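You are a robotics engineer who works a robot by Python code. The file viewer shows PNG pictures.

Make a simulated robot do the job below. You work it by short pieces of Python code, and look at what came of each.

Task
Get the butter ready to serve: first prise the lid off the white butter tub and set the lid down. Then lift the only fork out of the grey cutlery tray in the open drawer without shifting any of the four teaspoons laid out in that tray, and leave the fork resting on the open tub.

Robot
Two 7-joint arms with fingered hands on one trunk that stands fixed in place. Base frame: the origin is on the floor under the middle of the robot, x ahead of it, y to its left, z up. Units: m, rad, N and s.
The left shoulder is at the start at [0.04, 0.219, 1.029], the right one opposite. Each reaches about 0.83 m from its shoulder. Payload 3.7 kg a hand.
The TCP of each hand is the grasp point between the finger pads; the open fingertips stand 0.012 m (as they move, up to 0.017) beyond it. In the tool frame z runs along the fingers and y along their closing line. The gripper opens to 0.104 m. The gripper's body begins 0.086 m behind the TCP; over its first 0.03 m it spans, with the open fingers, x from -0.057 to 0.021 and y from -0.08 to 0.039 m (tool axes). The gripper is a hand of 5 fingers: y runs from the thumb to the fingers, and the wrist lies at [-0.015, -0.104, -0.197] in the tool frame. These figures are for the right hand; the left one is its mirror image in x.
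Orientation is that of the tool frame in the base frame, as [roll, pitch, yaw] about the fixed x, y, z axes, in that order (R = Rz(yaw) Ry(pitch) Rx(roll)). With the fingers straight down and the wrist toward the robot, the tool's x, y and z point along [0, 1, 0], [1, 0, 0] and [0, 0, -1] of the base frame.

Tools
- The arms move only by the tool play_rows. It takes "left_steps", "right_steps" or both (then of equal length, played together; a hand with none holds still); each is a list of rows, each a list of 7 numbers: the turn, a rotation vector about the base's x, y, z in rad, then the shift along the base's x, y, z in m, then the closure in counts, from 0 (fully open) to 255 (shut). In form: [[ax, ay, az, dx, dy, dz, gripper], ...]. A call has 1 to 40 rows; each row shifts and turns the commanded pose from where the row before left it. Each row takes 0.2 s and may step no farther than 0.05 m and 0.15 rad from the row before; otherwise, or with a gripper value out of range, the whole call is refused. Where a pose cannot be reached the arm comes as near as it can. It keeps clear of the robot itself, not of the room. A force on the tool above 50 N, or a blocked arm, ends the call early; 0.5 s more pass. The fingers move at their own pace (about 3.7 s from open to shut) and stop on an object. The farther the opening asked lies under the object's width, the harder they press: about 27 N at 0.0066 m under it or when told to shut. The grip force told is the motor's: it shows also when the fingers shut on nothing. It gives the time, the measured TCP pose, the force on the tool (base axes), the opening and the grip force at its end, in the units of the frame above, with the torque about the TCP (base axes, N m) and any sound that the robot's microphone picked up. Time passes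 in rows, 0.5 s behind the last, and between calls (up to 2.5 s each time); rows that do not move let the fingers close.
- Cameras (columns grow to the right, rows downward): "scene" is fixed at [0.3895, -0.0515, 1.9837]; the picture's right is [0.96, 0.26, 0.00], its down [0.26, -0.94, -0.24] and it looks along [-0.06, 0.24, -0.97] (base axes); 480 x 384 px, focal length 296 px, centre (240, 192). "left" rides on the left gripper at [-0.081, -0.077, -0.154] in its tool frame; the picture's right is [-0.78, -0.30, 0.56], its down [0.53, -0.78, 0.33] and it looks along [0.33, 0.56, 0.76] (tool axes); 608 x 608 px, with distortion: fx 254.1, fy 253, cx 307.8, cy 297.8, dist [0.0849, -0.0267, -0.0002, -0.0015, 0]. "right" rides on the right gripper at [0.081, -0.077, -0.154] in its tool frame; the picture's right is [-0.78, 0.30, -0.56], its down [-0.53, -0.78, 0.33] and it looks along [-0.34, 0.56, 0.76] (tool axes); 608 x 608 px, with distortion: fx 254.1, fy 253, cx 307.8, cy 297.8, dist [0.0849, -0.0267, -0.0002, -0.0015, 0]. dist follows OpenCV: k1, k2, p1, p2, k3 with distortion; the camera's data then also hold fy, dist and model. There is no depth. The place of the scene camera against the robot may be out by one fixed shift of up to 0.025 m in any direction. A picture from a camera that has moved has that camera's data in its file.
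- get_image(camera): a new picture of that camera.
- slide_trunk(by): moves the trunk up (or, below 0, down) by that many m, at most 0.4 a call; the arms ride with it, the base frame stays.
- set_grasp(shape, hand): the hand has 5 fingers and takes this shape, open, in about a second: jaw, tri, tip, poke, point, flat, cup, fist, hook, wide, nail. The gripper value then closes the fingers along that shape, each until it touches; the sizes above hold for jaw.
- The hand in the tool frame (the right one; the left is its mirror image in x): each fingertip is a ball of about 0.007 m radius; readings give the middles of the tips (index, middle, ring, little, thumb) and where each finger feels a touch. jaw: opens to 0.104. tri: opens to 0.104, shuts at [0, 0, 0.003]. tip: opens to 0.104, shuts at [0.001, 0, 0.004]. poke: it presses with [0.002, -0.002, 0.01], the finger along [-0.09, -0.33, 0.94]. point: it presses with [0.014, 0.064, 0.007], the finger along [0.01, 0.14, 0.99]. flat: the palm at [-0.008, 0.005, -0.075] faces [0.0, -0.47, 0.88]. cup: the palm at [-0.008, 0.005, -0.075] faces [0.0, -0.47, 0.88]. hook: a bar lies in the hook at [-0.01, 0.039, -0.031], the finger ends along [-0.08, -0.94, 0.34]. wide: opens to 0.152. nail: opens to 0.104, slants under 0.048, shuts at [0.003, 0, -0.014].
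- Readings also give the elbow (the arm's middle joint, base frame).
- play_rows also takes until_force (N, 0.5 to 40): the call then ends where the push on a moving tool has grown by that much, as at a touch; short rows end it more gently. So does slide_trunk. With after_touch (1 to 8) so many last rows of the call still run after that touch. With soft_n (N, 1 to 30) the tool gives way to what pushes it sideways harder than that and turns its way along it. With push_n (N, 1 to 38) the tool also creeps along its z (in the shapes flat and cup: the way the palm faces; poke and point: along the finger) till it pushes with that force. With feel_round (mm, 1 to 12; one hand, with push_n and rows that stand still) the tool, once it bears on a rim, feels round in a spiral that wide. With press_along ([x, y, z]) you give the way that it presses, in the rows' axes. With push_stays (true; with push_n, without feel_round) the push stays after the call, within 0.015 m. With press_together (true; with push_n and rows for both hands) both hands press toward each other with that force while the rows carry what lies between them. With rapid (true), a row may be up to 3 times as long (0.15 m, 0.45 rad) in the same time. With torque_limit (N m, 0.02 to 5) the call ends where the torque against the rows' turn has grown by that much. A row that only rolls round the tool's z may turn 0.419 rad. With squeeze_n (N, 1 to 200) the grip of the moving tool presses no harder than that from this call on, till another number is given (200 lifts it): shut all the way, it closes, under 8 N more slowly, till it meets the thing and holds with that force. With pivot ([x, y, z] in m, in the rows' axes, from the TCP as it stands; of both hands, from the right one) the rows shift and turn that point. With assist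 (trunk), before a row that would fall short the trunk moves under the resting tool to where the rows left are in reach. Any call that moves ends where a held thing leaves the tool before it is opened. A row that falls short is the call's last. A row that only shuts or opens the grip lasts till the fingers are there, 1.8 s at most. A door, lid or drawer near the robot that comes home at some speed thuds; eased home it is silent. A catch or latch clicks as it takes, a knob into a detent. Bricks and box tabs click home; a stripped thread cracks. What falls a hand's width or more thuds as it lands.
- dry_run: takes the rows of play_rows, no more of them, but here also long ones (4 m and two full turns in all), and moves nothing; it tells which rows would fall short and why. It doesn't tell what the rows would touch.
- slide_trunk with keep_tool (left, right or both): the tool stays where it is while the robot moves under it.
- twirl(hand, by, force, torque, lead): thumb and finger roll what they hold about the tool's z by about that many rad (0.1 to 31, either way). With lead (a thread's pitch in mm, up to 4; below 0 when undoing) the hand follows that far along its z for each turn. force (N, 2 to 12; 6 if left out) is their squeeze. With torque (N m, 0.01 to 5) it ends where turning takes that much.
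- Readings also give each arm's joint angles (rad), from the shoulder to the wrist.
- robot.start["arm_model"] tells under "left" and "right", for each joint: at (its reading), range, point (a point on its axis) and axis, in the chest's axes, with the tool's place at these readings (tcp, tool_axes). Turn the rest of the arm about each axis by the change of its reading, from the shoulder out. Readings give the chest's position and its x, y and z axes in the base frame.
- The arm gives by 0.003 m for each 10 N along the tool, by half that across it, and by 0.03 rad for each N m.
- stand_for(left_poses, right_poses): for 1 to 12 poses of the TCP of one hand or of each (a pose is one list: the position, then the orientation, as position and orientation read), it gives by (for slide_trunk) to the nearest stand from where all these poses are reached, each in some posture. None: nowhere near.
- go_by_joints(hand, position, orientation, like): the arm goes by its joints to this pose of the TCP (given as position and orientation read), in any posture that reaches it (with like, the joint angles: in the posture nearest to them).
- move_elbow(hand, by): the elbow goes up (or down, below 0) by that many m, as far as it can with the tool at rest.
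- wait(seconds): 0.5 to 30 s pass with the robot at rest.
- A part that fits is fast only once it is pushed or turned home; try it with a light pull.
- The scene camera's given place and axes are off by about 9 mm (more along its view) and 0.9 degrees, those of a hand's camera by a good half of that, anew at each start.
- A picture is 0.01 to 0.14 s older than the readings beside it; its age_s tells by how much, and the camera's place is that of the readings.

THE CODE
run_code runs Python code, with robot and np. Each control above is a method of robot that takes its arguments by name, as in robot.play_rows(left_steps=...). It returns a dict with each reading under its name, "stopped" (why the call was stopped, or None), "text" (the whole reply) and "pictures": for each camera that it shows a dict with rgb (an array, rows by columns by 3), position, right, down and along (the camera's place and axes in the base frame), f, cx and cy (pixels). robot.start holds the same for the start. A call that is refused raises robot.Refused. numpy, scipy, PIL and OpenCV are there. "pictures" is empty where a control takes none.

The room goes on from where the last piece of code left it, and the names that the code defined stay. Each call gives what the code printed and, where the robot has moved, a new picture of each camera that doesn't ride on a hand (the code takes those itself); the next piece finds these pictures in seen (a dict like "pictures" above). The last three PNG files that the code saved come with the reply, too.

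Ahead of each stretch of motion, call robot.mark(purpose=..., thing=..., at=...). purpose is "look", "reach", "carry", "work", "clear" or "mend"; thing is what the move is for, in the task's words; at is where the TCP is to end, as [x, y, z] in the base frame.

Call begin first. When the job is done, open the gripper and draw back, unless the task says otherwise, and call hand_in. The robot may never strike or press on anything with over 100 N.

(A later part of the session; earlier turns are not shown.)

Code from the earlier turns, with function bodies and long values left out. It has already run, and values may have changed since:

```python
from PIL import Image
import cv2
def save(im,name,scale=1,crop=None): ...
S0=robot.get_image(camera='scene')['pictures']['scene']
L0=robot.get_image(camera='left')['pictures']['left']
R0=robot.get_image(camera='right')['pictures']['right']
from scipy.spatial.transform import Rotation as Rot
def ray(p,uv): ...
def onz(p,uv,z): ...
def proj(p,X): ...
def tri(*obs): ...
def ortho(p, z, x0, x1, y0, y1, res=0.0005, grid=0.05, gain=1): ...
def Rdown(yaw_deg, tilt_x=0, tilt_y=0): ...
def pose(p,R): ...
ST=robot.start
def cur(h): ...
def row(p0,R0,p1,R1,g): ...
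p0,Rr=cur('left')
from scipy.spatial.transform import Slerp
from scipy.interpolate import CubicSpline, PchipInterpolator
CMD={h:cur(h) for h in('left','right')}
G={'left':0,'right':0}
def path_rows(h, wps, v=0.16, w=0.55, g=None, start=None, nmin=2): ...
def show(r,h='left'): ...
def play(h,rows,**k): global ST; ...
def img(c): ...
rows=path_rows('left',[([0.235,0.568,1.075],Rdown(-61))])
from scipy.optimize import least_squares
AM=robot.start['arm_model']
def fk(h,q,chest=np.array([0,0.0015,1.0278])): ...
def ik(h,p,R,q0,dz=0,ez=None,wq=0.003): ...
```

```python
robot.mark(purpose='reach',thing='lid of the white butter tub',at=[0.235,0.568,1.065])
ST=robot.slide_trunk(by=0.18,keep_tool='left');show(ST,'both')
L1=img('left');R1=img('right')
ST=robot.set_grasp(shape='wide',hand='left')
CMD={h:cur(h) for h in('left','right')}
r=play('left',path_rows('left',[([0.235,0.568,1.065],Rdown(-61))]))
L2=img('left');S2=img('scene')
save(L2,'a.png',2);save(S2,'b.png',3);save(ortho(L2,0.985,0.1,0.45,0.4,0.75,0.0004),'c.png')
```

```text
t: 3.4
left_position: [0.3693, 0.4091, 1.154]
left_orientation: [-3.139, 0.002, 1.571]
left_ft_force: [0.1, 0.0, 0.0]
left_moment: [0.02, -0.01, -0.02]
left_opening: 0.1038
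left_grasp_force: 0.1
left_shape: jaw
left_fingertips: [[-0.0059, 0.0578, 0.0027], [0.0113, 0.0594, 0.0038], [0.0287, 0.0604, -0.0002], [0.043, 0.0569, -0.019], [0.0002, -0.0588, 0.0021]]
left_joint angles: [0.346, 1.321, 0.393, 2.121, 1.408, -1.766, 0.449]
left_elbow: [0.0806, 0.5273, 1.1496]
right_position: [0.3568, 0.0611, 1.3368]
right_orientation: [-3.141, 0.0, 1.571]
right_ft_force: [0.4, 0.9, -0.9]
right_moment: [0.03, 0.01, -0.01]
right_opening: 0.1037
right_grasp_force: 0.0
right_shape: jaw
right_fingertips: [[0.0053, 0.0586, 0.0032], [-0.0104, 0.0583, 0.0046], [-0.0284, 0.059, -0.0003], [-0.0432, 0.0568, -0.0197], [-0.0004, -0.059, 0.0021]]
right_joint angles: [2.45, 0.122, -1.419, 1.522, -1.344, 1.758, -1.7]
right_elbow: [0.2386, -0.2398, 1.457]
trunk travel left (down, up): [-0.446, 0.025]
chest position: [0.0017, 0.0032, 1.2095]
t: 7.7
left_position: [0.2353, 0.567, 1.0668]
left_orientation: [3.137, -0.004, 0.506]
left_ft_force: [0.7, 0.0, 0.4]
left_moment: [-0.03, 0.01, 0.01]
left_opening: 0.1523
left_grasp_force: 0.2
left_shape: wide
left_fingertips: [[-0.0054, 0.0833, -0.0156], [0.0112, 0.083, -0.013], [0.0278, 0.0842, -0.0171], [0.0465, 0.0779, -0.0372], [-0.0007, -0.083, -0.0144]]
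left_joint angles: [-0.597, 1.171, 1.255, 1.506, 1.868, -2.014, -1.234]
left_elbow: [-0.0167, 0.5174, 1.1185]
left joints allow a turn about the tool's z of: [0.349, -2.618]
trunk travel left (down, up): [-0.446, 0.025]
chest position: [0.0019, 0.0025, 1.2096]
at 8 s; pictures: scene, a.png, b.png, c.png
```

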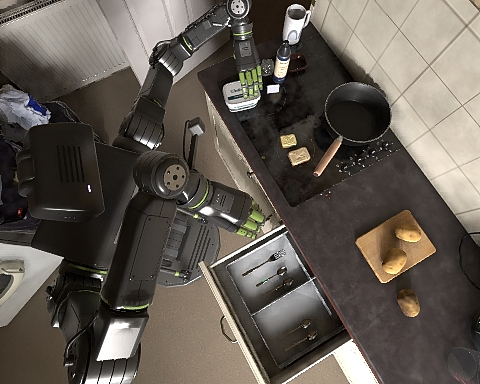

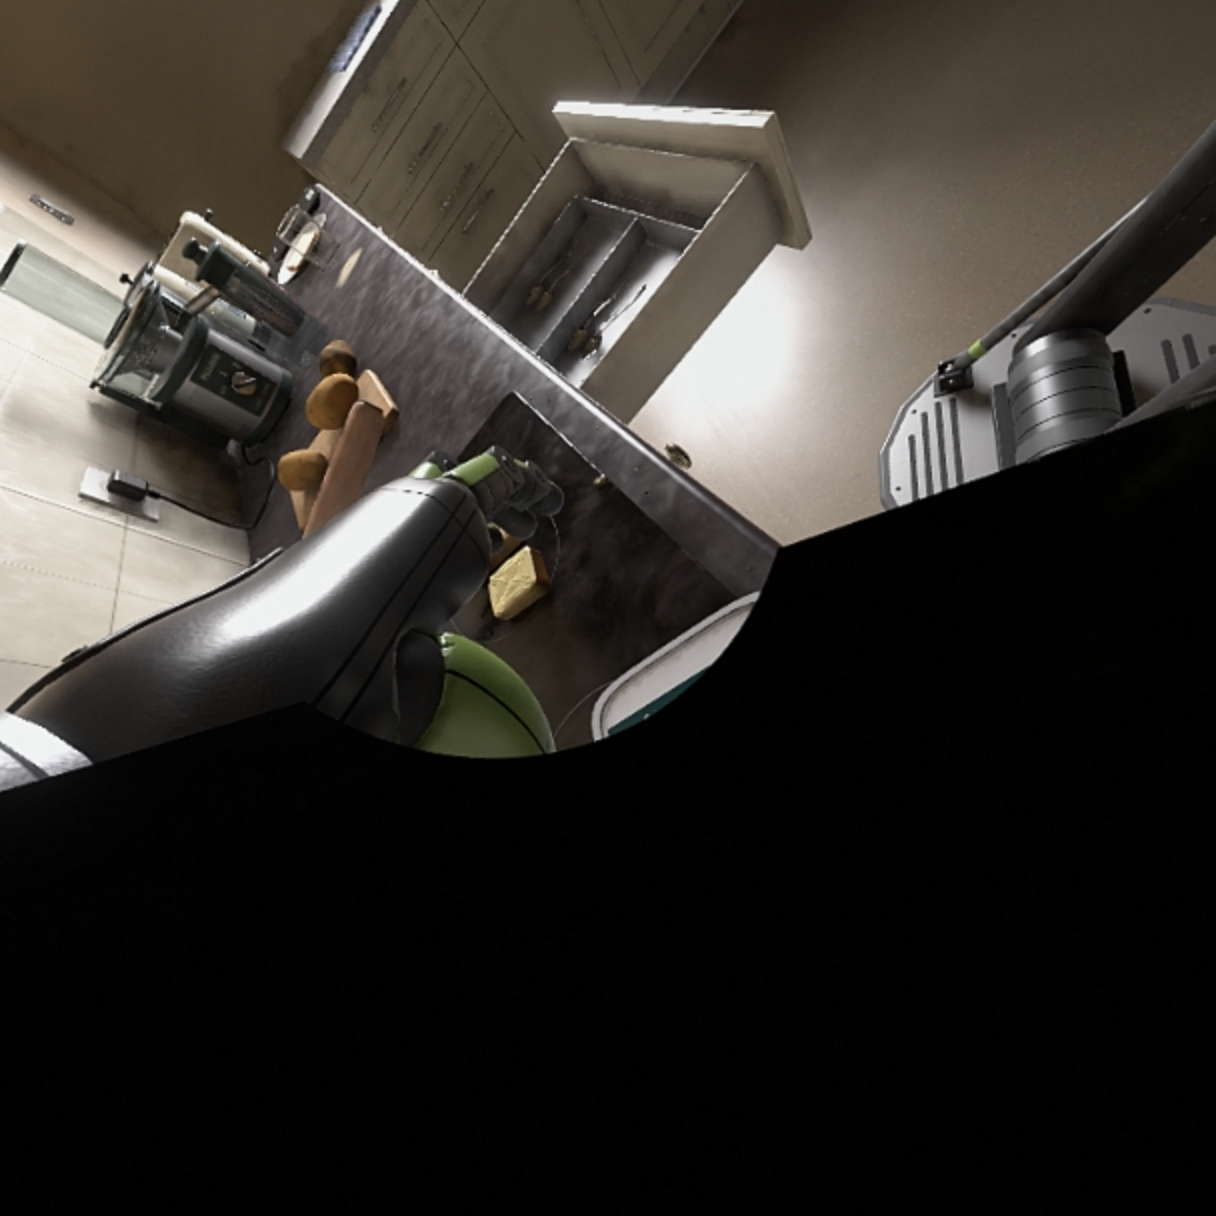

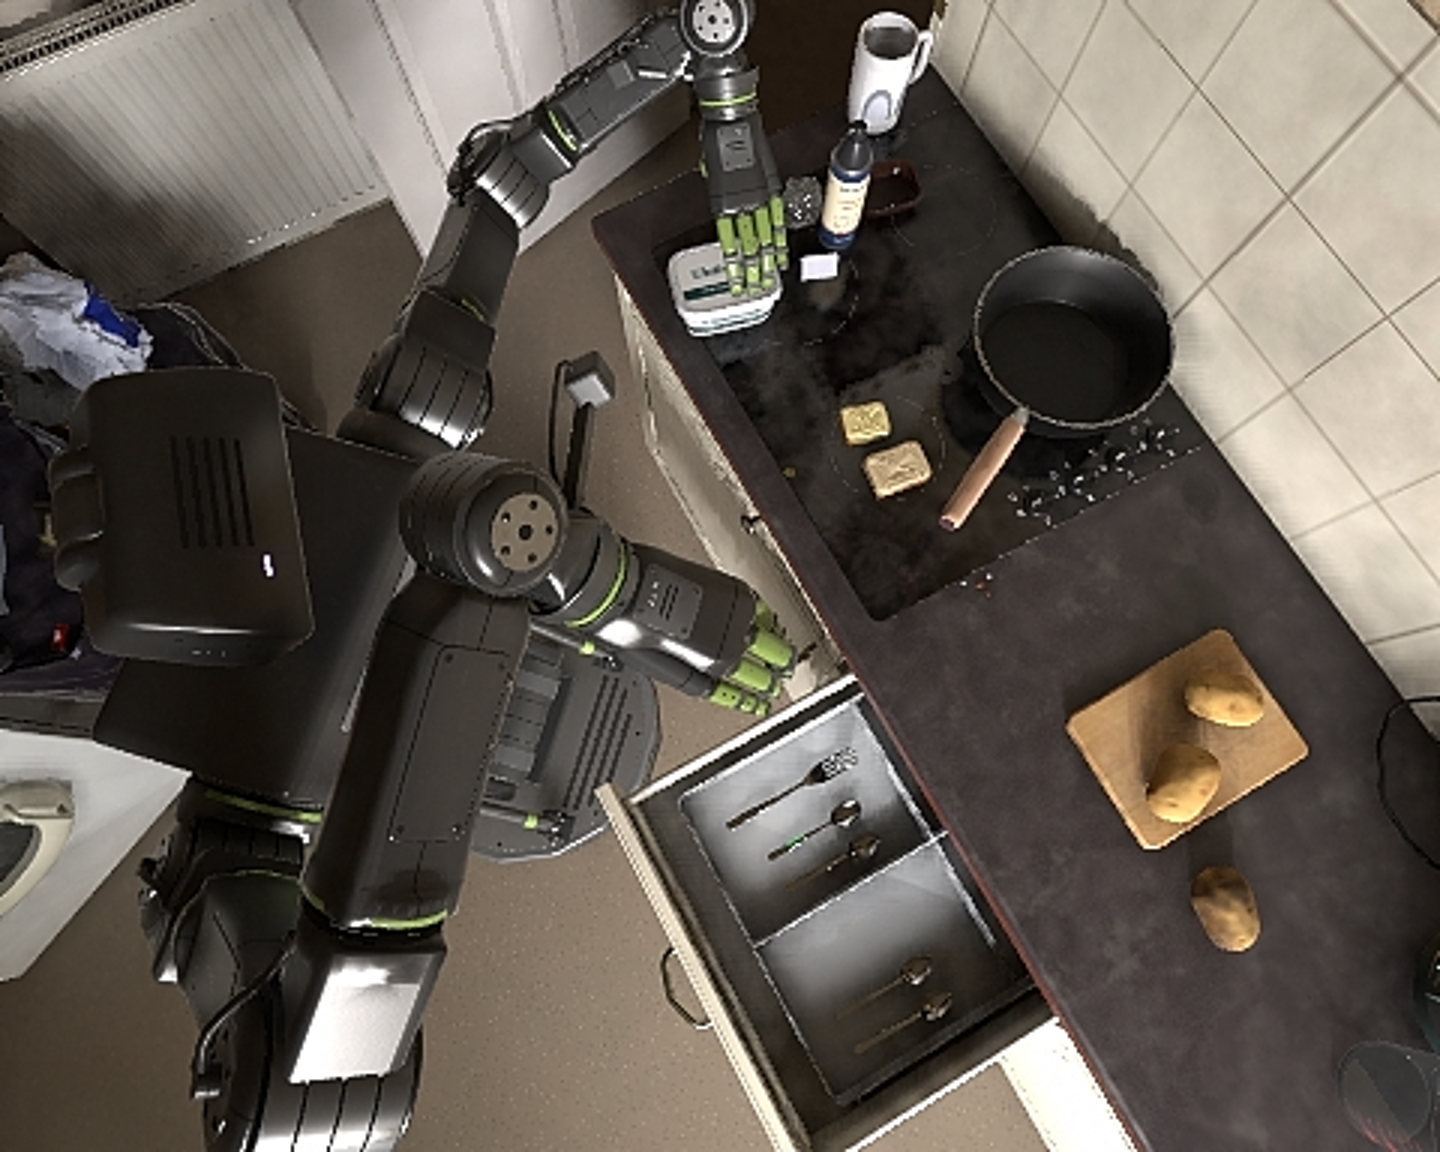

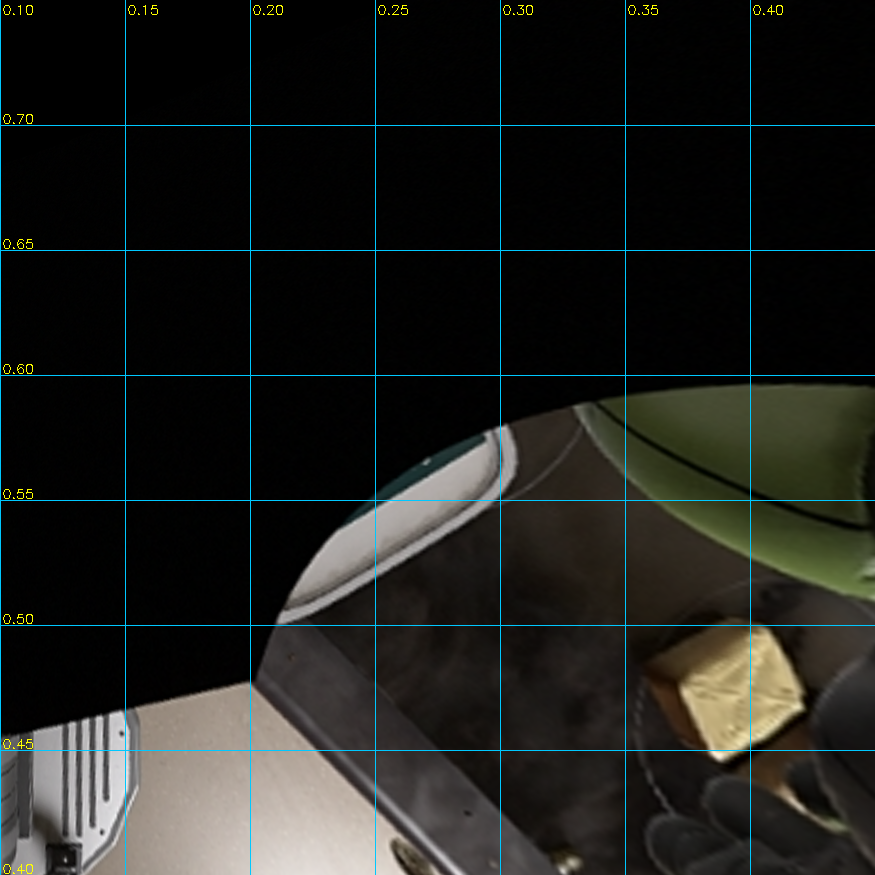

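```python
def segd(p,a,b):
    t=np.clip((p-a)@(b-a)/((b-a)@(b-a)),0,1);c=a+t*(b-a);return np.linalg.norm(p-c),c
q=np.array(ST['left_joint angles']);p,R=CMD['left']
cam=p+R.apply([-0.081,-0.077,-0.154])
for ez in np.arange(1.12,1.42,0.03):
    q,e,pts=ik('left',p,R,q,0.182,ez,0.0003)
    d,c=segd(cam,pts[4],pts[5])
    print(q.round(2),round(e,4),pts[3].round(3),round(d,3),(c-cam).round(3))
```

```text
[-0.59  1.18  1.23  1.48  1.86 -2.01 -1.26] 0.0 [-0.013  0.519  1.121] 0.027 [-0.007  0.024 -0.01 ]
[-0.9   1.21  1.38  1.48  1.97 -1.89 -1.3 ] 0.0 [-0.032  0.522  1.149] 0.029 [-0.014  0.025  0.001]
[-1.15  1.22  1.51  1.48  2.06 -1.8  -1.34] 0.0 [-0.043  0.523  1.174] 0.033 [-0.017  0.026  0.011]
[-1.15  1.22  1.51  1.48  2.06 -1.8  -1.34] 0.0 [-0.043  0.523  1.174] 0.033 [-0.017  0.026  0.011]
[-1.15  1.22  1.51  1.48  2.06 -1.8  -1.34] 0.0 [-0.043  0.523  1.174] 0.033 [-0.017  0.026  0.011]
[-1.15  1.22  1.51  1.48  2.06 -1.8  -1.34] 0.0 [-0.043  0.523  1.174] 0.033 [-0.017  0.026  0.011]
[-1.15  1.22  1.51  1.48  2.06 -1.8  -1.34] 0.0001 [-0.043  0.523  1.174] 0.033 [-0.017  0.026  0.011]
[-1.15  1.22  1.51  1.48  2.06 -1.8  -1.34] 0.0001 [-0.043  0.523  1.174] 0.033 [-0.017  0.026  0.011]
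[-1.15  1.22  1.51  1.48  2.06 -1.8  -1.34] 0.0001 [-0.043  0.523  1.174] 0.033 [-0.017  0.026  0.011]
[-1.15  1.22  1.51  1.48  2.06 -1.8  -1.34] 0.0001 [-0.043  0.523  1.174] 0.033 [-0.017  0.026  0.011]
at 8 s; pictures: none, as the robot has not moved
```

```python
save(R1,'a.png',2)
def patches(items,name,r=12,sc=10,cols=6):
    W=2*r*sc;rows_=(len(items)+cols-1)//cols
    out=np.zeros((rows_*W,cols*W,3),np.uint8)
    for i,(lab,p,uv) in enumerate(items):
        M=np.array([[1/sc,0,uv[0]-r],[0,1/sc,uv[1]-r]])
        a=cv2.warpAffine(np.array(p['rgb']).astype(np.uint8),M,(W,W),flags=cv2.INTER_CUBIC|cv2.WARP_INVERSE_MAP)
        a=(255*(a/255.)**0.65).astype(np.uint8)
        cv2.drawMarker(a,(W//2,W//2),(255,0,0),0,14,1);cv2.putText(a,lab,(3,14),0,0.5,(0,255,255),1);cv2.rectangle(a,(0,0),(W-1,W-1),(0,0,255),1)
        out[i//cols*W:(i//cols+1)*W,i%cols*W:(i%cols+1)*W]=a
    Image.fromarray(out).save(name)
def u2(x,y,s=2): return ((x+.5)/s-.5,(y+.5)/s-.5)
IM=dict(L0=L0,L2=L2,R0=R0,R1=R1,S0=S2)
F={'stripe':dict(L0=(296.3,483.9),L2=u2(608,731)),
'hob':dict(L0=u2(938,431),L2=u2(514,392),R0=u2(375,481),S0=u2(876,621,3)),
'crumb':dict(L0=u2(850,707),L2=u2(600,482),S0=u2(789,471,3)),
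'dr_fl_top':dict(R0=u2(501,950),L2=u2(773,113),S0=u2(596,791,3)),
'dr_fl_bot':dict(R0=u2(440,907),L2=u2(803,249)),
'board1':dict(L0=u2(838,236),R0=u2(546,368),S0=u2(1067,724,3),L2=u2(396,408)),
'board2':dict(L0=u2(883,90),R0=u2(648,380),S0=u2(1147,850,3),L2=u2(370,370)),
'board3':dict(L0=u2(645,286),R0=u2(479,195),S0=u2(1224,628,3)),
'pat1':dict(L0=u2(736,668),L2=u2(528,545),S0=u2(848,444,3)),
'pat2':dict(L0=u2(660,676),L2=u2(490,612)),
'knob':dict(L0=u2(982,729),L2=u2(679,456),R0=u2(44,621)),
'wc1':dict(L0=u2(754,423),R0=u2(347,326),S0=u2(988,577,3)),
'wc2':dict(L0=u2(787,429),R0=u2(349,357),S0=u2(964,582,3)),
'wc3':dict(L0=u2(928,362),R0=u2(443,458)),
'pan':dict(L0=u2(743,398),R0=u2(288,243),S0=u2(948,522,3)),
}
patches([(k+' '+c,IM[c],uv) for k,d in F.items() for c,uv in d.items()],'b.png',r=10,sc=10,cols=7)
```

```text
at 8 s; pictures: a.png, b.png
```

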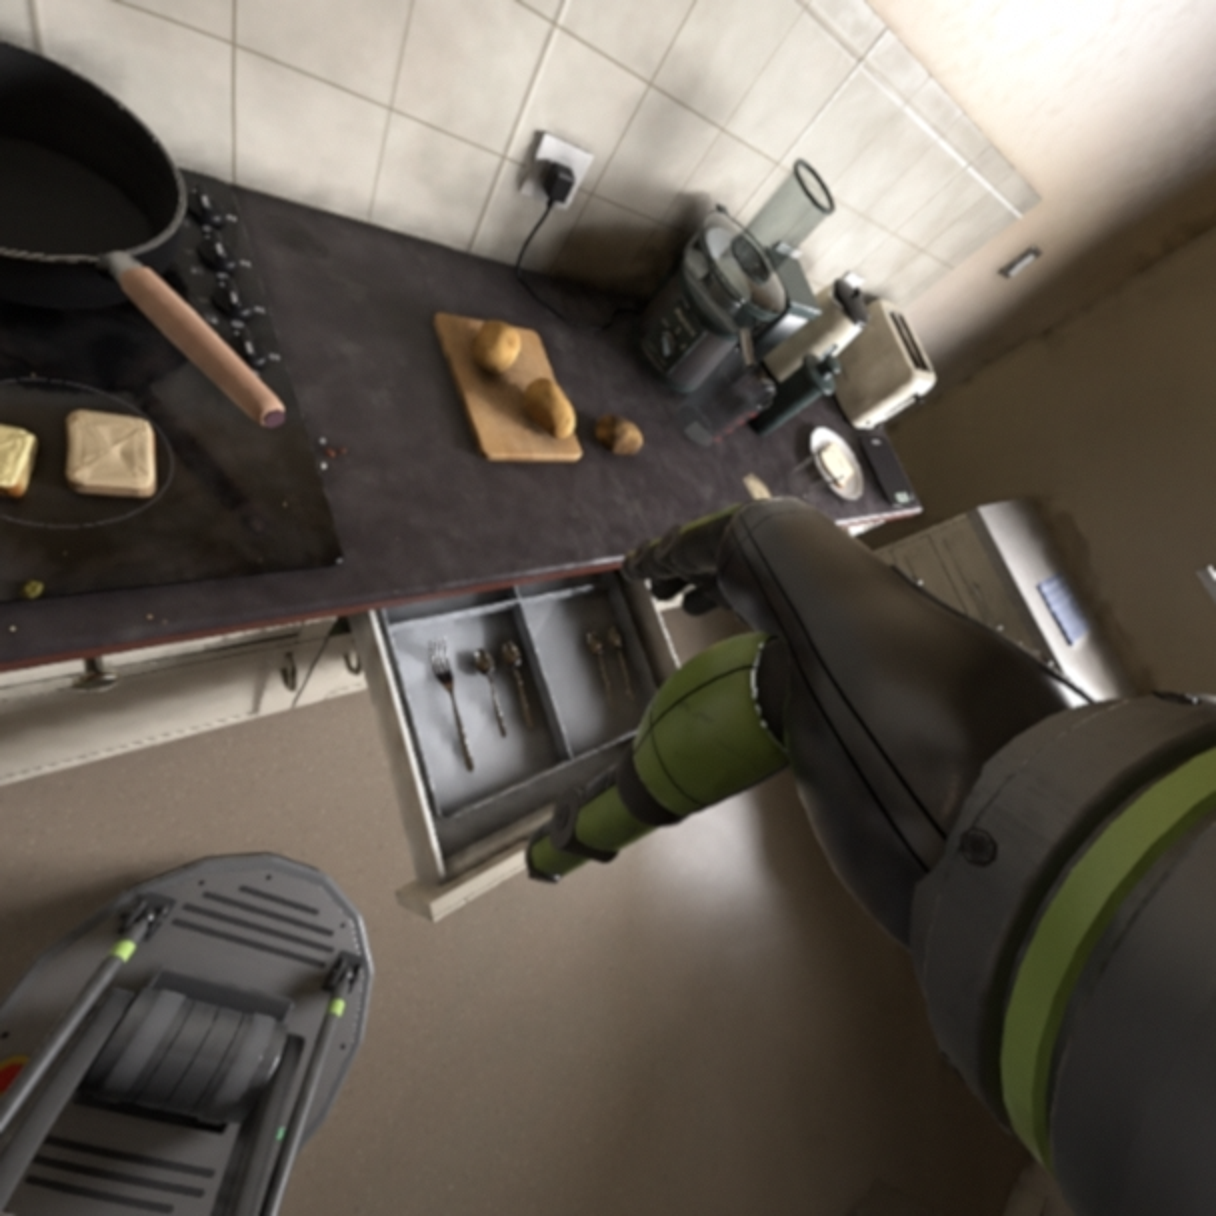

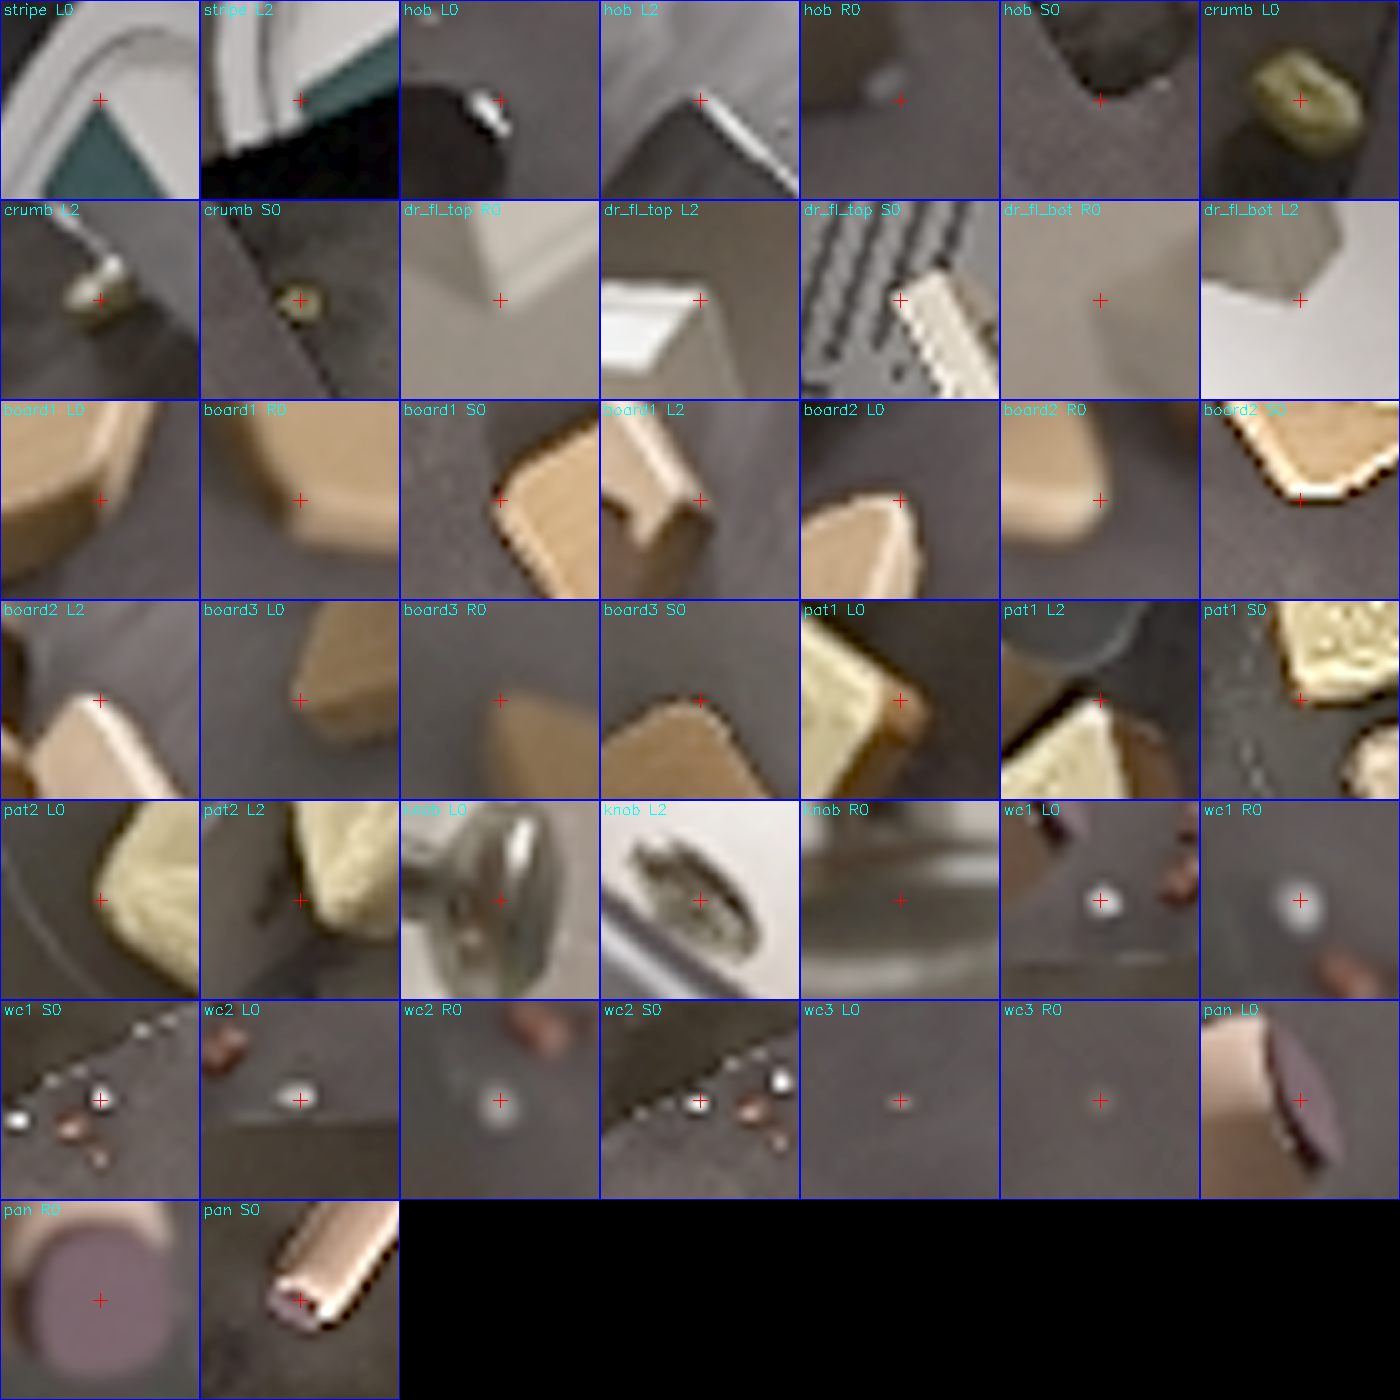

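```python
def adj(k,c,dx,dy): F[k][c]=(F[k][c][0]+dx,F[k][c][1]+dy)
for a in [('stripe','L2',-.1,-.2),('hob','L0',-.7,.9),('hob','R0',-1.3,-1.1),('hob','L2',0,-.4),('hob','S0',.6,-.2),('crumb','L0',.7,.1),('crumb','L2',0,-.4),('crumb','S0',0,.2),('dr_fl_top','R0',0,1.6),('dr_fl_top','L2',.7,-.9),('dr_fl_top','S0',-.5,-.6),('dr_fl_bot','R0',-.7,.5),('dr_fl_bot','L2',-.2,.7),('board1','L0',-.3,-3),('board1','R0',0,-.2),('board1','L2',-1.7,-.5),('board2','L0',-.4,.3),('board2','R0',0,-.5),('board2','S0',1,-.3),('board2','L2',-1.6,-.3),('board3','R0',.3,-.2),('board3','S0',-.8,0),('pat1','L0',-1.7,-1.2),('pat1','L2',-.2,.2),('pat1','S0',0,-.5),('pat2','L2',2.8,2.2),('wc1','L0',.3,.1),('wc1','R0',0,.5),('wc2','L0',-.3,-.4),('wc2','R0',0,.7),('wc2','S0',-.1,.3),('pan','L0',.4,-.6),('pan','S0',-.6,.6)]: adj(*a)
F['hob']['R1']=u2(340,562);F['crumb']['R1']=u2(33,589);F['dr_fl_top']['R1']=u2(434,922);F['wc1']['R1']=u2(322,440);F['wc2']['R1']=u2(324,466);F['pan']['R1']=u2(274,418);F['knob']['R1']=u2(95,683)
F['board1']['R1']=u2(488,453);F['board2']['R1']=u2(581,455);F['board3']['R1']=u2(436,314)
F['forkend']=dict(S0=u2(727,826,3),R0=u2(526,757),R1=u2(471,770))
F['sp1end']=dict(S0=u2(768,858,3),R0=u2(562,717),R1=u2(504,736),L2=u2(645,285))
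F['oc1']=dict(L0=u2(934,636),R0=u2(116,528),R1=u2(150,616))
F['oc2']=dict(L0=u2(893,745),R1=u2(12,628))
F['dr_fl_bot']['R1']=u2(396,893)
F['sock']=dict(L0=u2(527,10),L2=u2(79,493),R1=u2(594,155))
del F['sock']
def corr(p,x):
    B=np.stack([p['right'],p['down'],p['along']],1);U,_,Vt=np.linalg.svd(B);B=U@Vt
    B2=B@Rot.from_rotvec(x[3:]).as_matrix();q=dict(p)
    q['position']=np.array(p['position'])+B@x[:3];q['right'],q['down'],q['along']=B2.T
    return q
def BA(F,extra=None,verbose=True):
    ks=list(F);ims=[c for c in IM if c[0]!='S']
    X0=np.array([tri(*[(IM[c],uv) for c,uv in F[k].items()])[0] for k in ks])
    n0=18+6*len(ims)
    def cams(x):
        o={c:corr(IM[c],x[6*'LRS'.index(c[0]):][:6]+(x[18+6*ims.index(c):][:6] if c in ims else 0)) for c in IM};return o
    def res(x):
        C=cams(x);X=x[n0:].reshape(-1,3);r=[]
        for c in IM:
            idx=[i for i,k in enumerate(ks) if c in F[k]]
            if idx: r+=list(((proj(C[c],X[idx])-np.array([F[ks[i]][c] for i in idx]))/0.6).ravel())
        sig=np.r_[[.003]*3,[.005]*3,[.003]*3,[.005]*3,[.012]*3,[.009]*3,([.0005]*3+[.001]*3)*len(ims)]
        r+=list(x[:n0]/sig)
        if extra: r+=list(extra(dict(zip(ks,X)),C))
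        return np.array(r)
    s=least_squares(res,np.r_[np.zeros(n0),X0.ravel()],loss='soft_l1',f_scale=1.5,x_scale=0.01)
    C=cams(s.x);X=dict(zip(ks,s.x[n0:].reshape(-1,3)))
    sd=np.sqrt(np.diag(np.linalg.inv(s.jac.T@s.jac)))
    print(s.x[:18].reshape(3,6));print(sd[:18].reshape(3,6))
    if verbose:
        for i,k in enumerate(ks): print(k,X[k],sd[n0+3*i:][:3],{c:round(float(np.linalg.norm(proj(C[c],X[k])[0]-uv)),1) for c,uv in F[k].items()})
    return s.x[:18].reshape(3,6),C,X
def ex(X,C): 
    z=np.array([X[k][2] for k in('wc3','oc1','oc2')]+[X['wc1'][2]-.001,X['wc2'][2]-.001]);return (z-z.mean())/0.001
CAL,C,X=BA(F,ex)
z=X['stripe'][2]+0.002
save(ortho(C['L0'],z,0.13,0.35,0.46,0.68,0.00025,0.02),'a.png')
save(ortho(C['S0'],z,0.13,0.35,0.46,0.68,0.00025,0.02),'b.png')
save(ortho(C['L2'],z,0.13,0.35,0.46,0.68,0.00025,0.02),'c.png')
```

```text
[[ 0.0013  0.0049  0.0026 -0.0041  0.0015  0.0027]
 [ 0.0038  0.0015 -0.0107  0.0008 -0.0029 -0.0003]
 [ 0.0102  0.0046  0.0162  0.0019  0.005  -0.0117]]
[[0.0023 0.0021 0.0028 0.0035 0.0027 0.0034]
 [0.0029 0.0022 0.0031 0.0031 0.0034 0.0032]
 [0.0076 0.0072 0.0062 0.0064 0.0067 0.0043]]
stripe [0.2943 0.5791 0.9806] [0.0013 0.0013 0.0037] {'L0': 0.2, 'L2': 0.2}
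hob [0.5285 0.2085 0.915 ] [0.0021 0.0023 0.0041] {'L0': 0.5, 'L2': 1.0, 'R0': 0.4, 'S0': 0.8, 'R1': 0.2}
crumb [0.3791 0.3629 0.9184] [0.0015 0.0018 0.0039] {'L0': 0.5, 'L2': 0.1, 'S0': 0.3, 'R1': 0.4}
dr_fl_top [ 0.2572 -0.0739  0.8678] [0.0026 0.0038 0.0046] {'R0': 0.2, 'L2': 0.1, 'S0': 0.1, 'R1': 0.3}
dr_fl_bot [ 0.2686 -0.064   0.7152] [0.0027 0.0041 0.0056] {'R0': 0.2, 'L2': 0.3, 'R1': 0.5}
board1 [0.7718 0.1488 0.9235] [0.0034 0.0028 0.0043] {'L0': 0.2, 'R0': 0.1, 'S0': 0.2, 'L2': 0.2, 'R1': 1.0}
board2 [0.8876 0.037  0.923 ] [0.0044 0.0035 0.0046] {'L0': 0.2, 'R0': 0.3, 'S0': 0.3, 'L2': 0.2, 'R1': 0.4}
board3 [0.9285 0.3104 0.9239] [0.005  0.0027 0.005 ] {'L0': 0.1, 'R0': 0.1, 'S0': 0.4, 'R1': 0.4}
pat1 [0.4412 0.4205 0.931 ] [0.0016 0.0017 0.0039] {'L0': 0.4, 'L2': 0.1, 'S0': 0.9}
pat2 [0.4676 0.4834 0.9274] [0.0018 0.0016 0.004 ] {'L0': 0.3, 'L2': 0.3}
knob [0.3437 0.3035 0.8491] [0.0016 0.002  0.0041] {'L0': 0.7, 'L2': 0.2, 'R0': 0.2, 'R1': 1.0}
wc1 [0.6498 0.3016 0.9123] [0.0026 0.0022 0.0042] {'L0': 0.2, 'R0': 0.3, 'S0': 0.3, 'R1': 0.4}
wc2 [0.6218 0.2832 0.9122] [0.0025 0.0022 0.0042] {'L0': 0.1, 'R0': 0.3, 'S0': 0.5, 'R1': 0.1}
wc3 [0.5911 0.1769 0.9115] [0.0027 0.0025 0.0042] {'L0': 0.1, 'R0': 0.1}
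pan [0.5638 0.3059 1.0343] [0.0023 0.002  0.0039] {'L0': 0.1, 'R0': 0.2, 'S0': 0.3, 'R1': 0.3}
forkend [ 0.4253 -0.0723  0.7546] [0.0031 0.0043 0.0085] {'S0': 0.4, 'R0': 0.1, 'R1': 0.2}
sp1end [ 0.4875 -0.0964  0.7525] [0.0029 0.0042 0.0055] {'S0': 0.3, 'R0': 0.2, 'R1': 0.3, 'L2': 0.1}
oc1 [0.3984 0.295  0.9116] [0.0016 0.002  0.0042] {'L0': 0.3, 'R0': 0.3, 'R1': 0.5}
oc2 [0.3487 0.3542 0.9112] [0.0015 0.002  0.0043] {'L0': 0.5, 'R1': 0.4}
at 8 s; pictures: a.png, b.png, c.png
```

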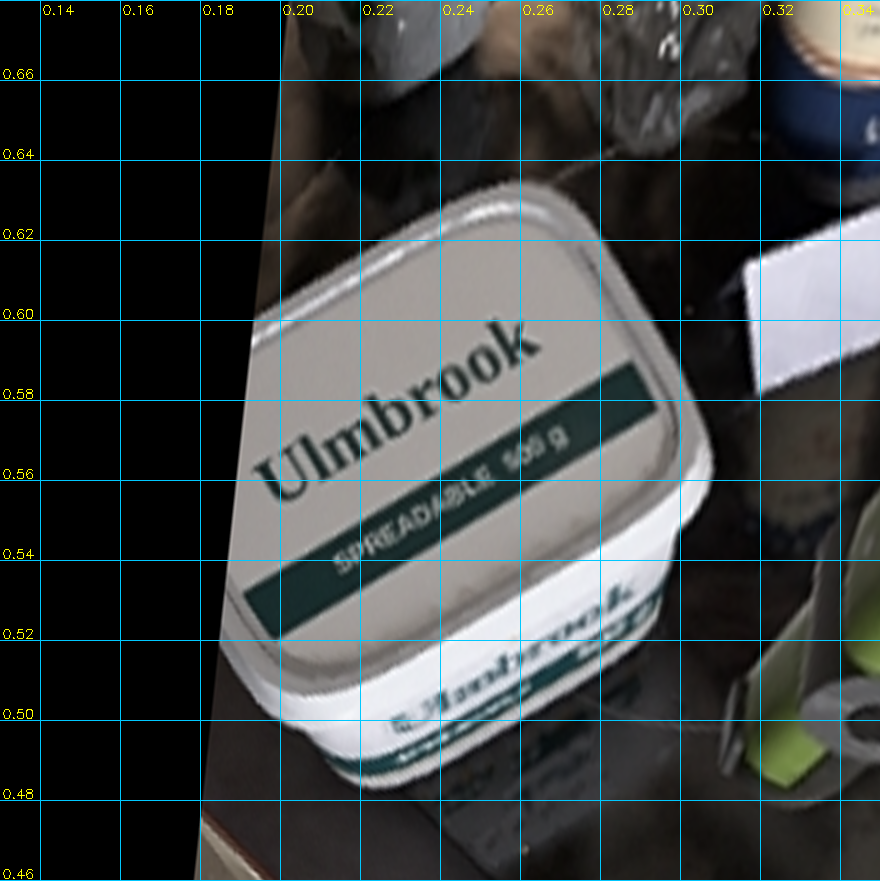

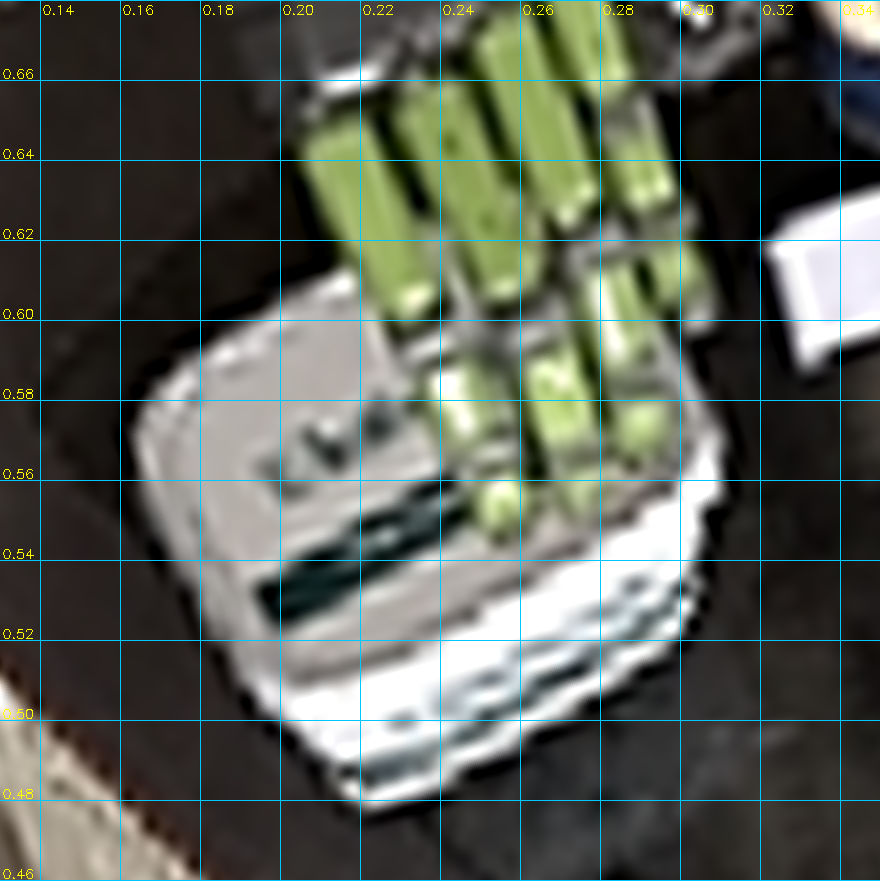

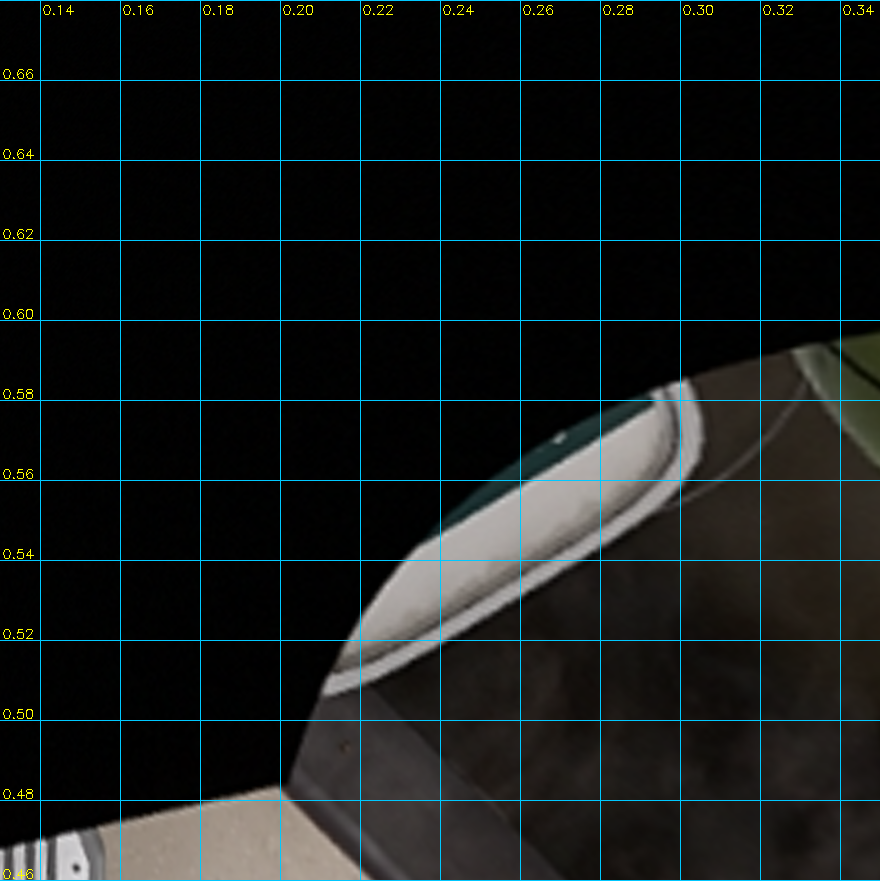

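```python
def cimg(c): return corr(img(c),CAL['lrs'.index(c[0])])
TC=np.array([0.234,0.5707,0]);ul=np.array([np.cos(np.radians(31)),np.sin(np.radians(31)),0]);un=np.array([-ul[1],ul[0],0]);Z=np.array([0,0,1.])
Pg=TC-0.02*ul+0.976*Z;Rg=Rdown(-59)
robot.mark(purpose='reach',thing='lid of the white butter tub',at=[float(v) for v in Pg])
rows=path_rows('left',[(Pg+0.035*Z,Rg),(Pg,Rg)],v=0.08,g=58)
print(len(rows),robot.dry_run(left_steps=rows)['text'])
r=play('left',rows)
L3=cimg('left');save(L3,'a.png',2);save(cimg('scene'),'b.png',10,(200,50,310,140))
```

```text
8 every row is in reach
left fingertips at the last pose, as now bent (base frame): [[0.253, 0.484, 0.993], [0.268, 0.493, 0.991], [0.283, 0.501, 0.995], [0.295, 0.515, 1.016], [0.173, 0.63, 0.993]]
t: 9.8
left_position: [0.2176, 0.5573, 0.9775]
left_orientation: [3.139, 0.002, 0.535]
left_ft_force: [-0.4, -0.5, 0.2]
left_moment: [-0.02, 0.01, 0.01]
left_opening: 0.117
left_grasp_force: 0.1
left_shape: wide
left_fingertips: [[-0.0059, 0.0662, -0.0015], [0.0104, 0.0655, -0.0005], [0.0277, 0.0664, -0.0048], [0.0431, 0.062, -0.0238], [-0.0009, -0.0654, -0.0021]]
left_joint angles: [-0.775, 1.016, 1.183, 1.593, 1.84, -1.803, -1.363]
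left_elbow: [-0.0617, 0.4988, 1.0963]
left joints allow a turn about the tool's z of: [1.047, -2.967]
trunk travel left (down, up): [-0.446, 0.025]
chest position: [0.0006, 0.0032, 1.2087]
at 10 s; pictures: scene, a.png, b.png
```

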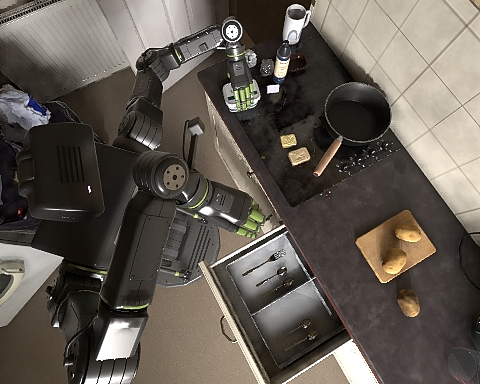

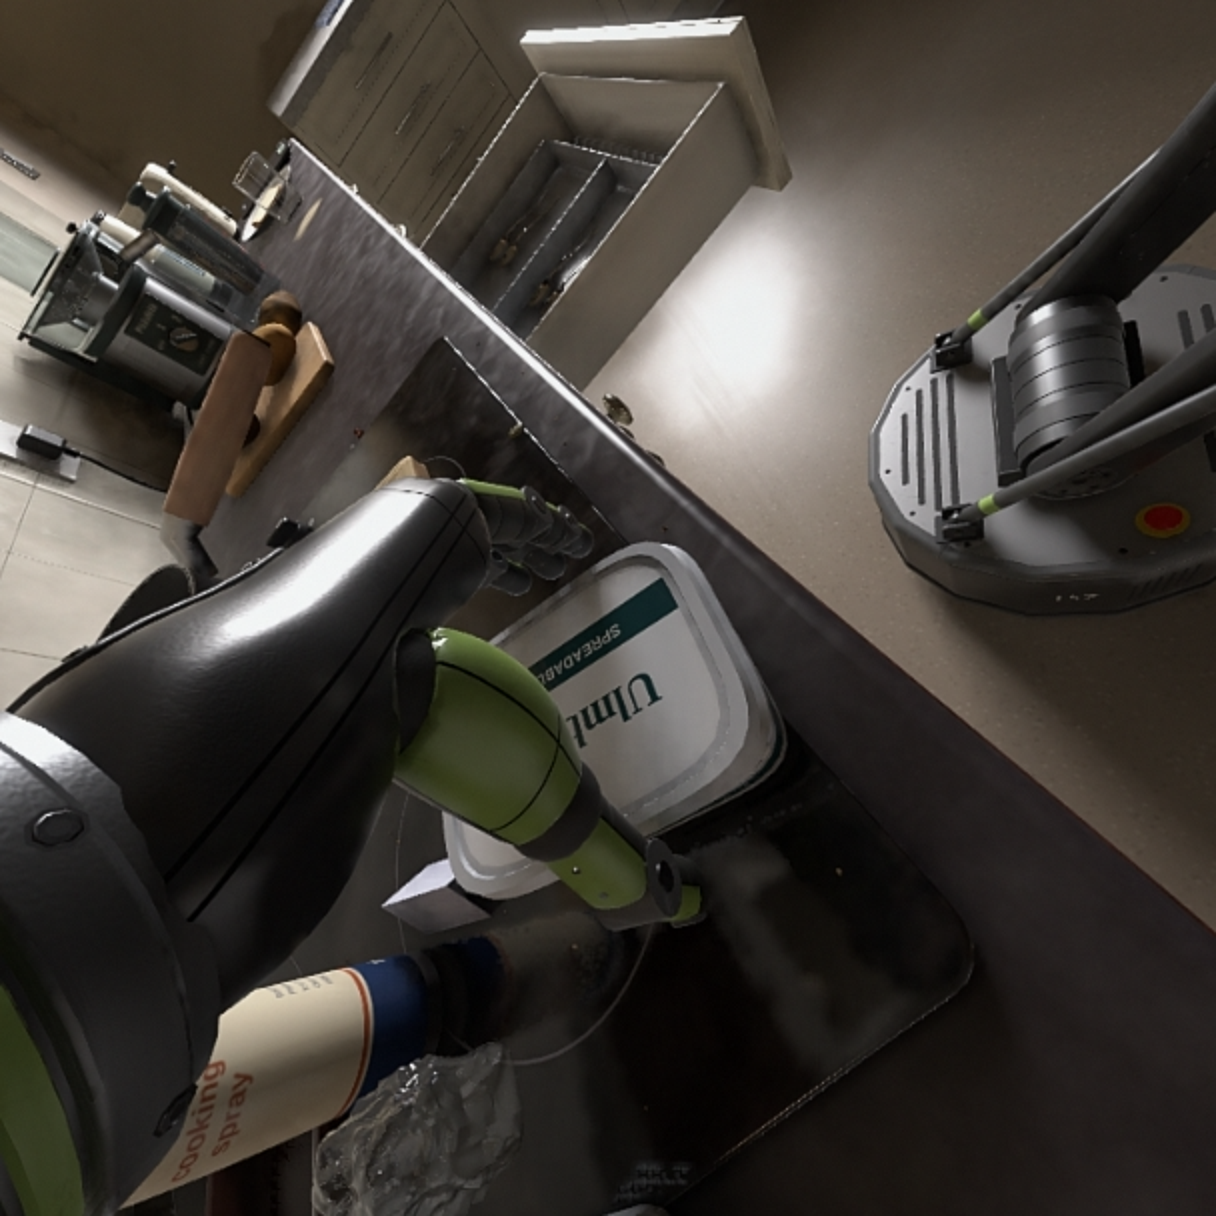

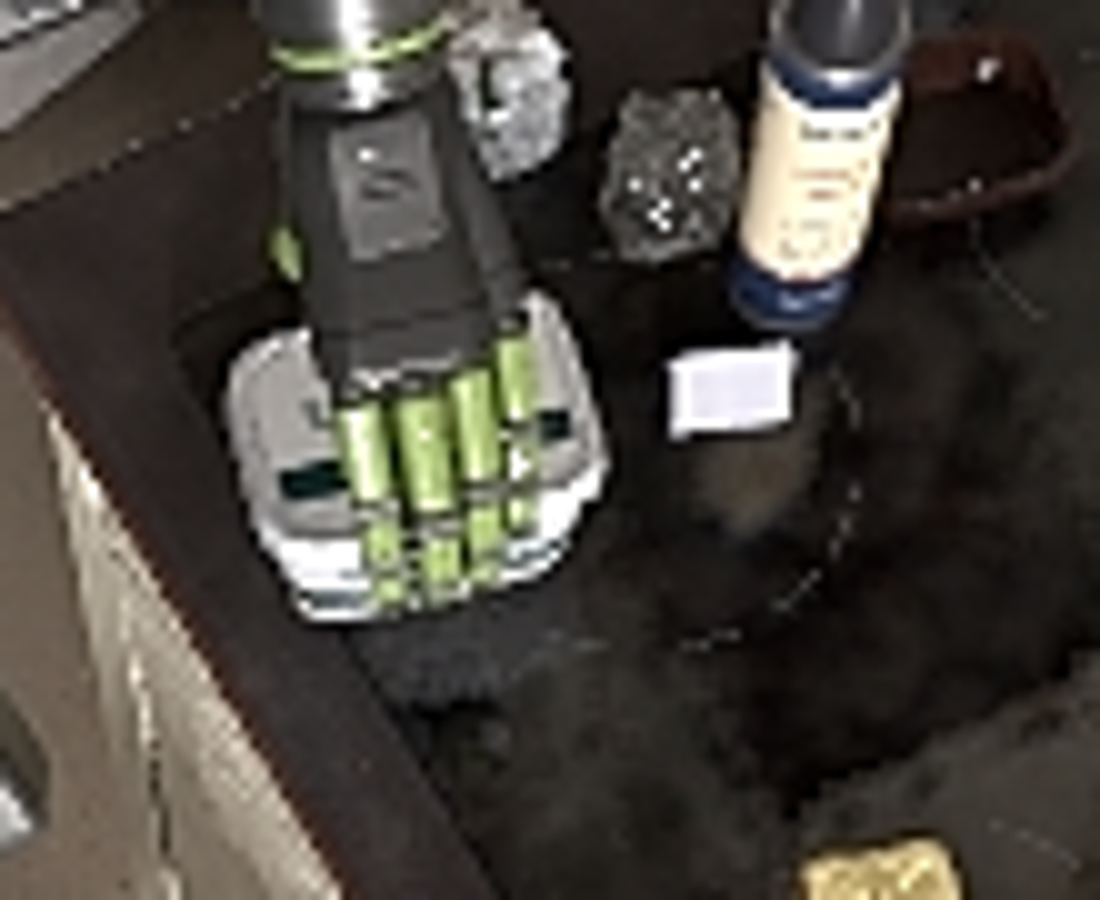

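```python
IM['L3']=img('left')
F['stripe2']=dict(L0=(240+772.5/6-.5,440+880.5/6-.5),L3=u2(662,577))
F['stripe3']=dict(L0=(240+735.5/6-.5,440+965.5/6-.5),L3=u2(679,609))
F['hob']['L3']=u2(444,337);F['crumb']['L3']=u2(516,431);F['dr_fl_top']['L3']=u2(742,16);F['dr_fl_bot']['L3']=u2(780,191);F['knob']['L3']=u2(619,411);F['board1']['L3']=u2(329,360);F['board2']['L3']=u2(313,322)
F['cube']=dict(L0=(240+112/6-.5,440+35/6-.5),L3=u2(382,906),S0=(200+79.3-.5,50+34.2-.5))
F['oc3']=dict(L0=u2(834,984),L3=u2(665,529))
patches([(k+' '+c,IM[c],uv) for k,d in F.items() for c,uv in d.items() if c in('L3','R1') or k in('stripe2','stripe3','cube','oc3')],'b.png',r=10,sc=10,cols=7)
def ex(X,C): 
    z=np.array([X[k][2] for k in('wc3','oc1','oc2','oc3')]+[X['wc1'][2]-.001,X['wc2'][2]-.001]);z2=np.array([X[k][2] for k in('stripe','stripe2','stripe3')])
    return np.r_[(z-z.mean())/0.001,(z2-z2.mean())/0.0005]
CAL,C,X=BA(F,ex)
z=X['stripe'][2]+0.002
save(ortho(C['L3'],z,0.13,0.35,0.46,0.68,0.00025,0.02,1.4),'c.png')
```

```text
[[ 0.0023  0.0035  0.0019 -0.0044 -0.0012  0.0043]
 [ 0.0045  0.0022 -0.0092  0.0017 -0.0034  0.0011]
 [ 0.0104  0.0068  0.0173  0.0032  0.0055 -0.0113]]
[[0.0023 0.0018 0.0026 0.0031 0.0024 0.0034]
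 [0.0029 0.0022 0.003  0.0031 0.0034 0.0032]
 [0.0076 0.0066 0.0055 0.0056 0.0067 0.0041]]
stripe [0.2948 0.5786 0.981 ] [0.0012 0.0012 0.0035] {'L0': 0.1, 'L2': 0.2}
hob [0.5288 0.2076 0.9153] [0.002  0.0021 0.0037] {'L0': 0.7, 'L2': 0.8, 'R0': 0.3, 'S0': 0.9, 'R1': 0.2, 'L3': 0.6}
crumb [0.38   0.362  0.9191] [0.0014 0.0017 0.0036] {'L0': 0.8, 'L2': 0.3, 'S0': 0.2, 'R1': 0.5, 'L3': 0.4}
dr_fl_top [ 0.2582 -0.0739  0.8678] [0.0026 0.0034 0.0041] {'R0': 0.2, 'L2': 0.3, 'S0': 0.1, 'R1': 0.3, 'L3': 0.5}
dr_fl_bot [ 0.2699 -0.0635  0.716 ] [0.0027 0.0037 0.0048] {'R0': 0.1, 'L2': 0.2, 'R1': 0.7, 'L3': 0.6}
board1 [0.772  0.1478 0.9235] [0.0031 0.0026 0.0039] {'L0': 0.2, 'R0': 0.1, 'S0': 0.2, 'L2': 0.4, 'R1': 1.0, 'L3': 0.8}
board2 [0.8871 0.0361 0.9232] [0.004  0.0033 0.0042] {'L0': 0.4, 'R0': 0.4, 'S0': 0.2, 'L2': 0.7, 'R1': 0.3, 'L3': 1.6}
board3 [0.9285 0.3092 0.9246] [0.0046 0.0026 0.0046] {'L0': 0.2, 'R0': 0.1, 'S0': 0.4, 'R1': 0.5}
pat1 [0.4419 0.4197 0.9314] [0.0016 0.0016 0.0039] {'L0': 0.5, 'L2': 0.2, 'S0': 1.0}
pat2 [0.4685 0.4828 0.9279] [0.0017 0.0014 0.0039] {'L0': 0.2, 'L2': 0.2}
knob [0.3447 0.3029 0.8483] [0.0015 0.0018 0.0037] {'L0': 0.5, 'L2': 0.4, 'R0': 0.3, 'R1': 0.9, 'L3': 0.3}
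wc1 [0.651  0.3008 0.9117] [0.0024 0.002  0.0037] {'L0': 0.4, 'R0': 0.3, 'S0': 0.3, 'R1': 0.4}
wc2 [0.6229 0.2824 0.9116] [0.0023 0.002  0.0037] {'L0': 0.2, 'R0': 0.3, 'S0': 0.5, 'R1': 0.1}
wc3 [0.5921 0.1759 0.9108] [0.0025 0.0023 0.0037] {'L0': 0.1, 'R0': 0.2}
pan [0.5644 0.3047 1.0344] [0.0022 0.0018 0.0037] {'L0': 0.2, 'R0': 0.3, 'S0': 0.3, 'R1': 0.3}
forkend [ 0.426  -0.0724  0.7547] [0.0032 0.0039 0.0082] {'S0': 0.4, 'R0': 0.1, 'R1': 0.2}
sp1end [ 0.4881 -0.0965  0.7528] [0.003  0.0038 0.005 ] {'S0': 0.4, 'R0': 0.2, 'R1': 0.3, 'L2': 0.1}
oc1 [0.3993 0.2943 0.9109] [0.0016 0.0018 0.0037] {'L0': 0.4, 'R0': 0.3, 'R1': 0.5}
oc2 [0.3496 0.3536 0.9105] [0.0015 0.0017 0.0038] {'L0': 0.6, 'R1': 0.5}
stripe2 [0.1989 0.5203 0.9813] [0.0014 0.0015 0.0034] {'L0': 0.2, 'L3': 0.2}
stripe3 [0.1906 0.5326 0.9809] [0.0014 0.0015 0.0034] {'L0': 0.6, 'L3': 0.4}
cube [0.3634 0.6677 0.9424] [0.0014 0.0012 0.0036] {'L0': 0.1, 'L3': 0.0, 'S0': 0.2}
oc3 [0.2452 0.4595 0.9103] [0.0014 0.0016 0.0036] {'L0': 0.1, 'L3': 0.1}
at 10 s; pictures: b.png, c.png
```

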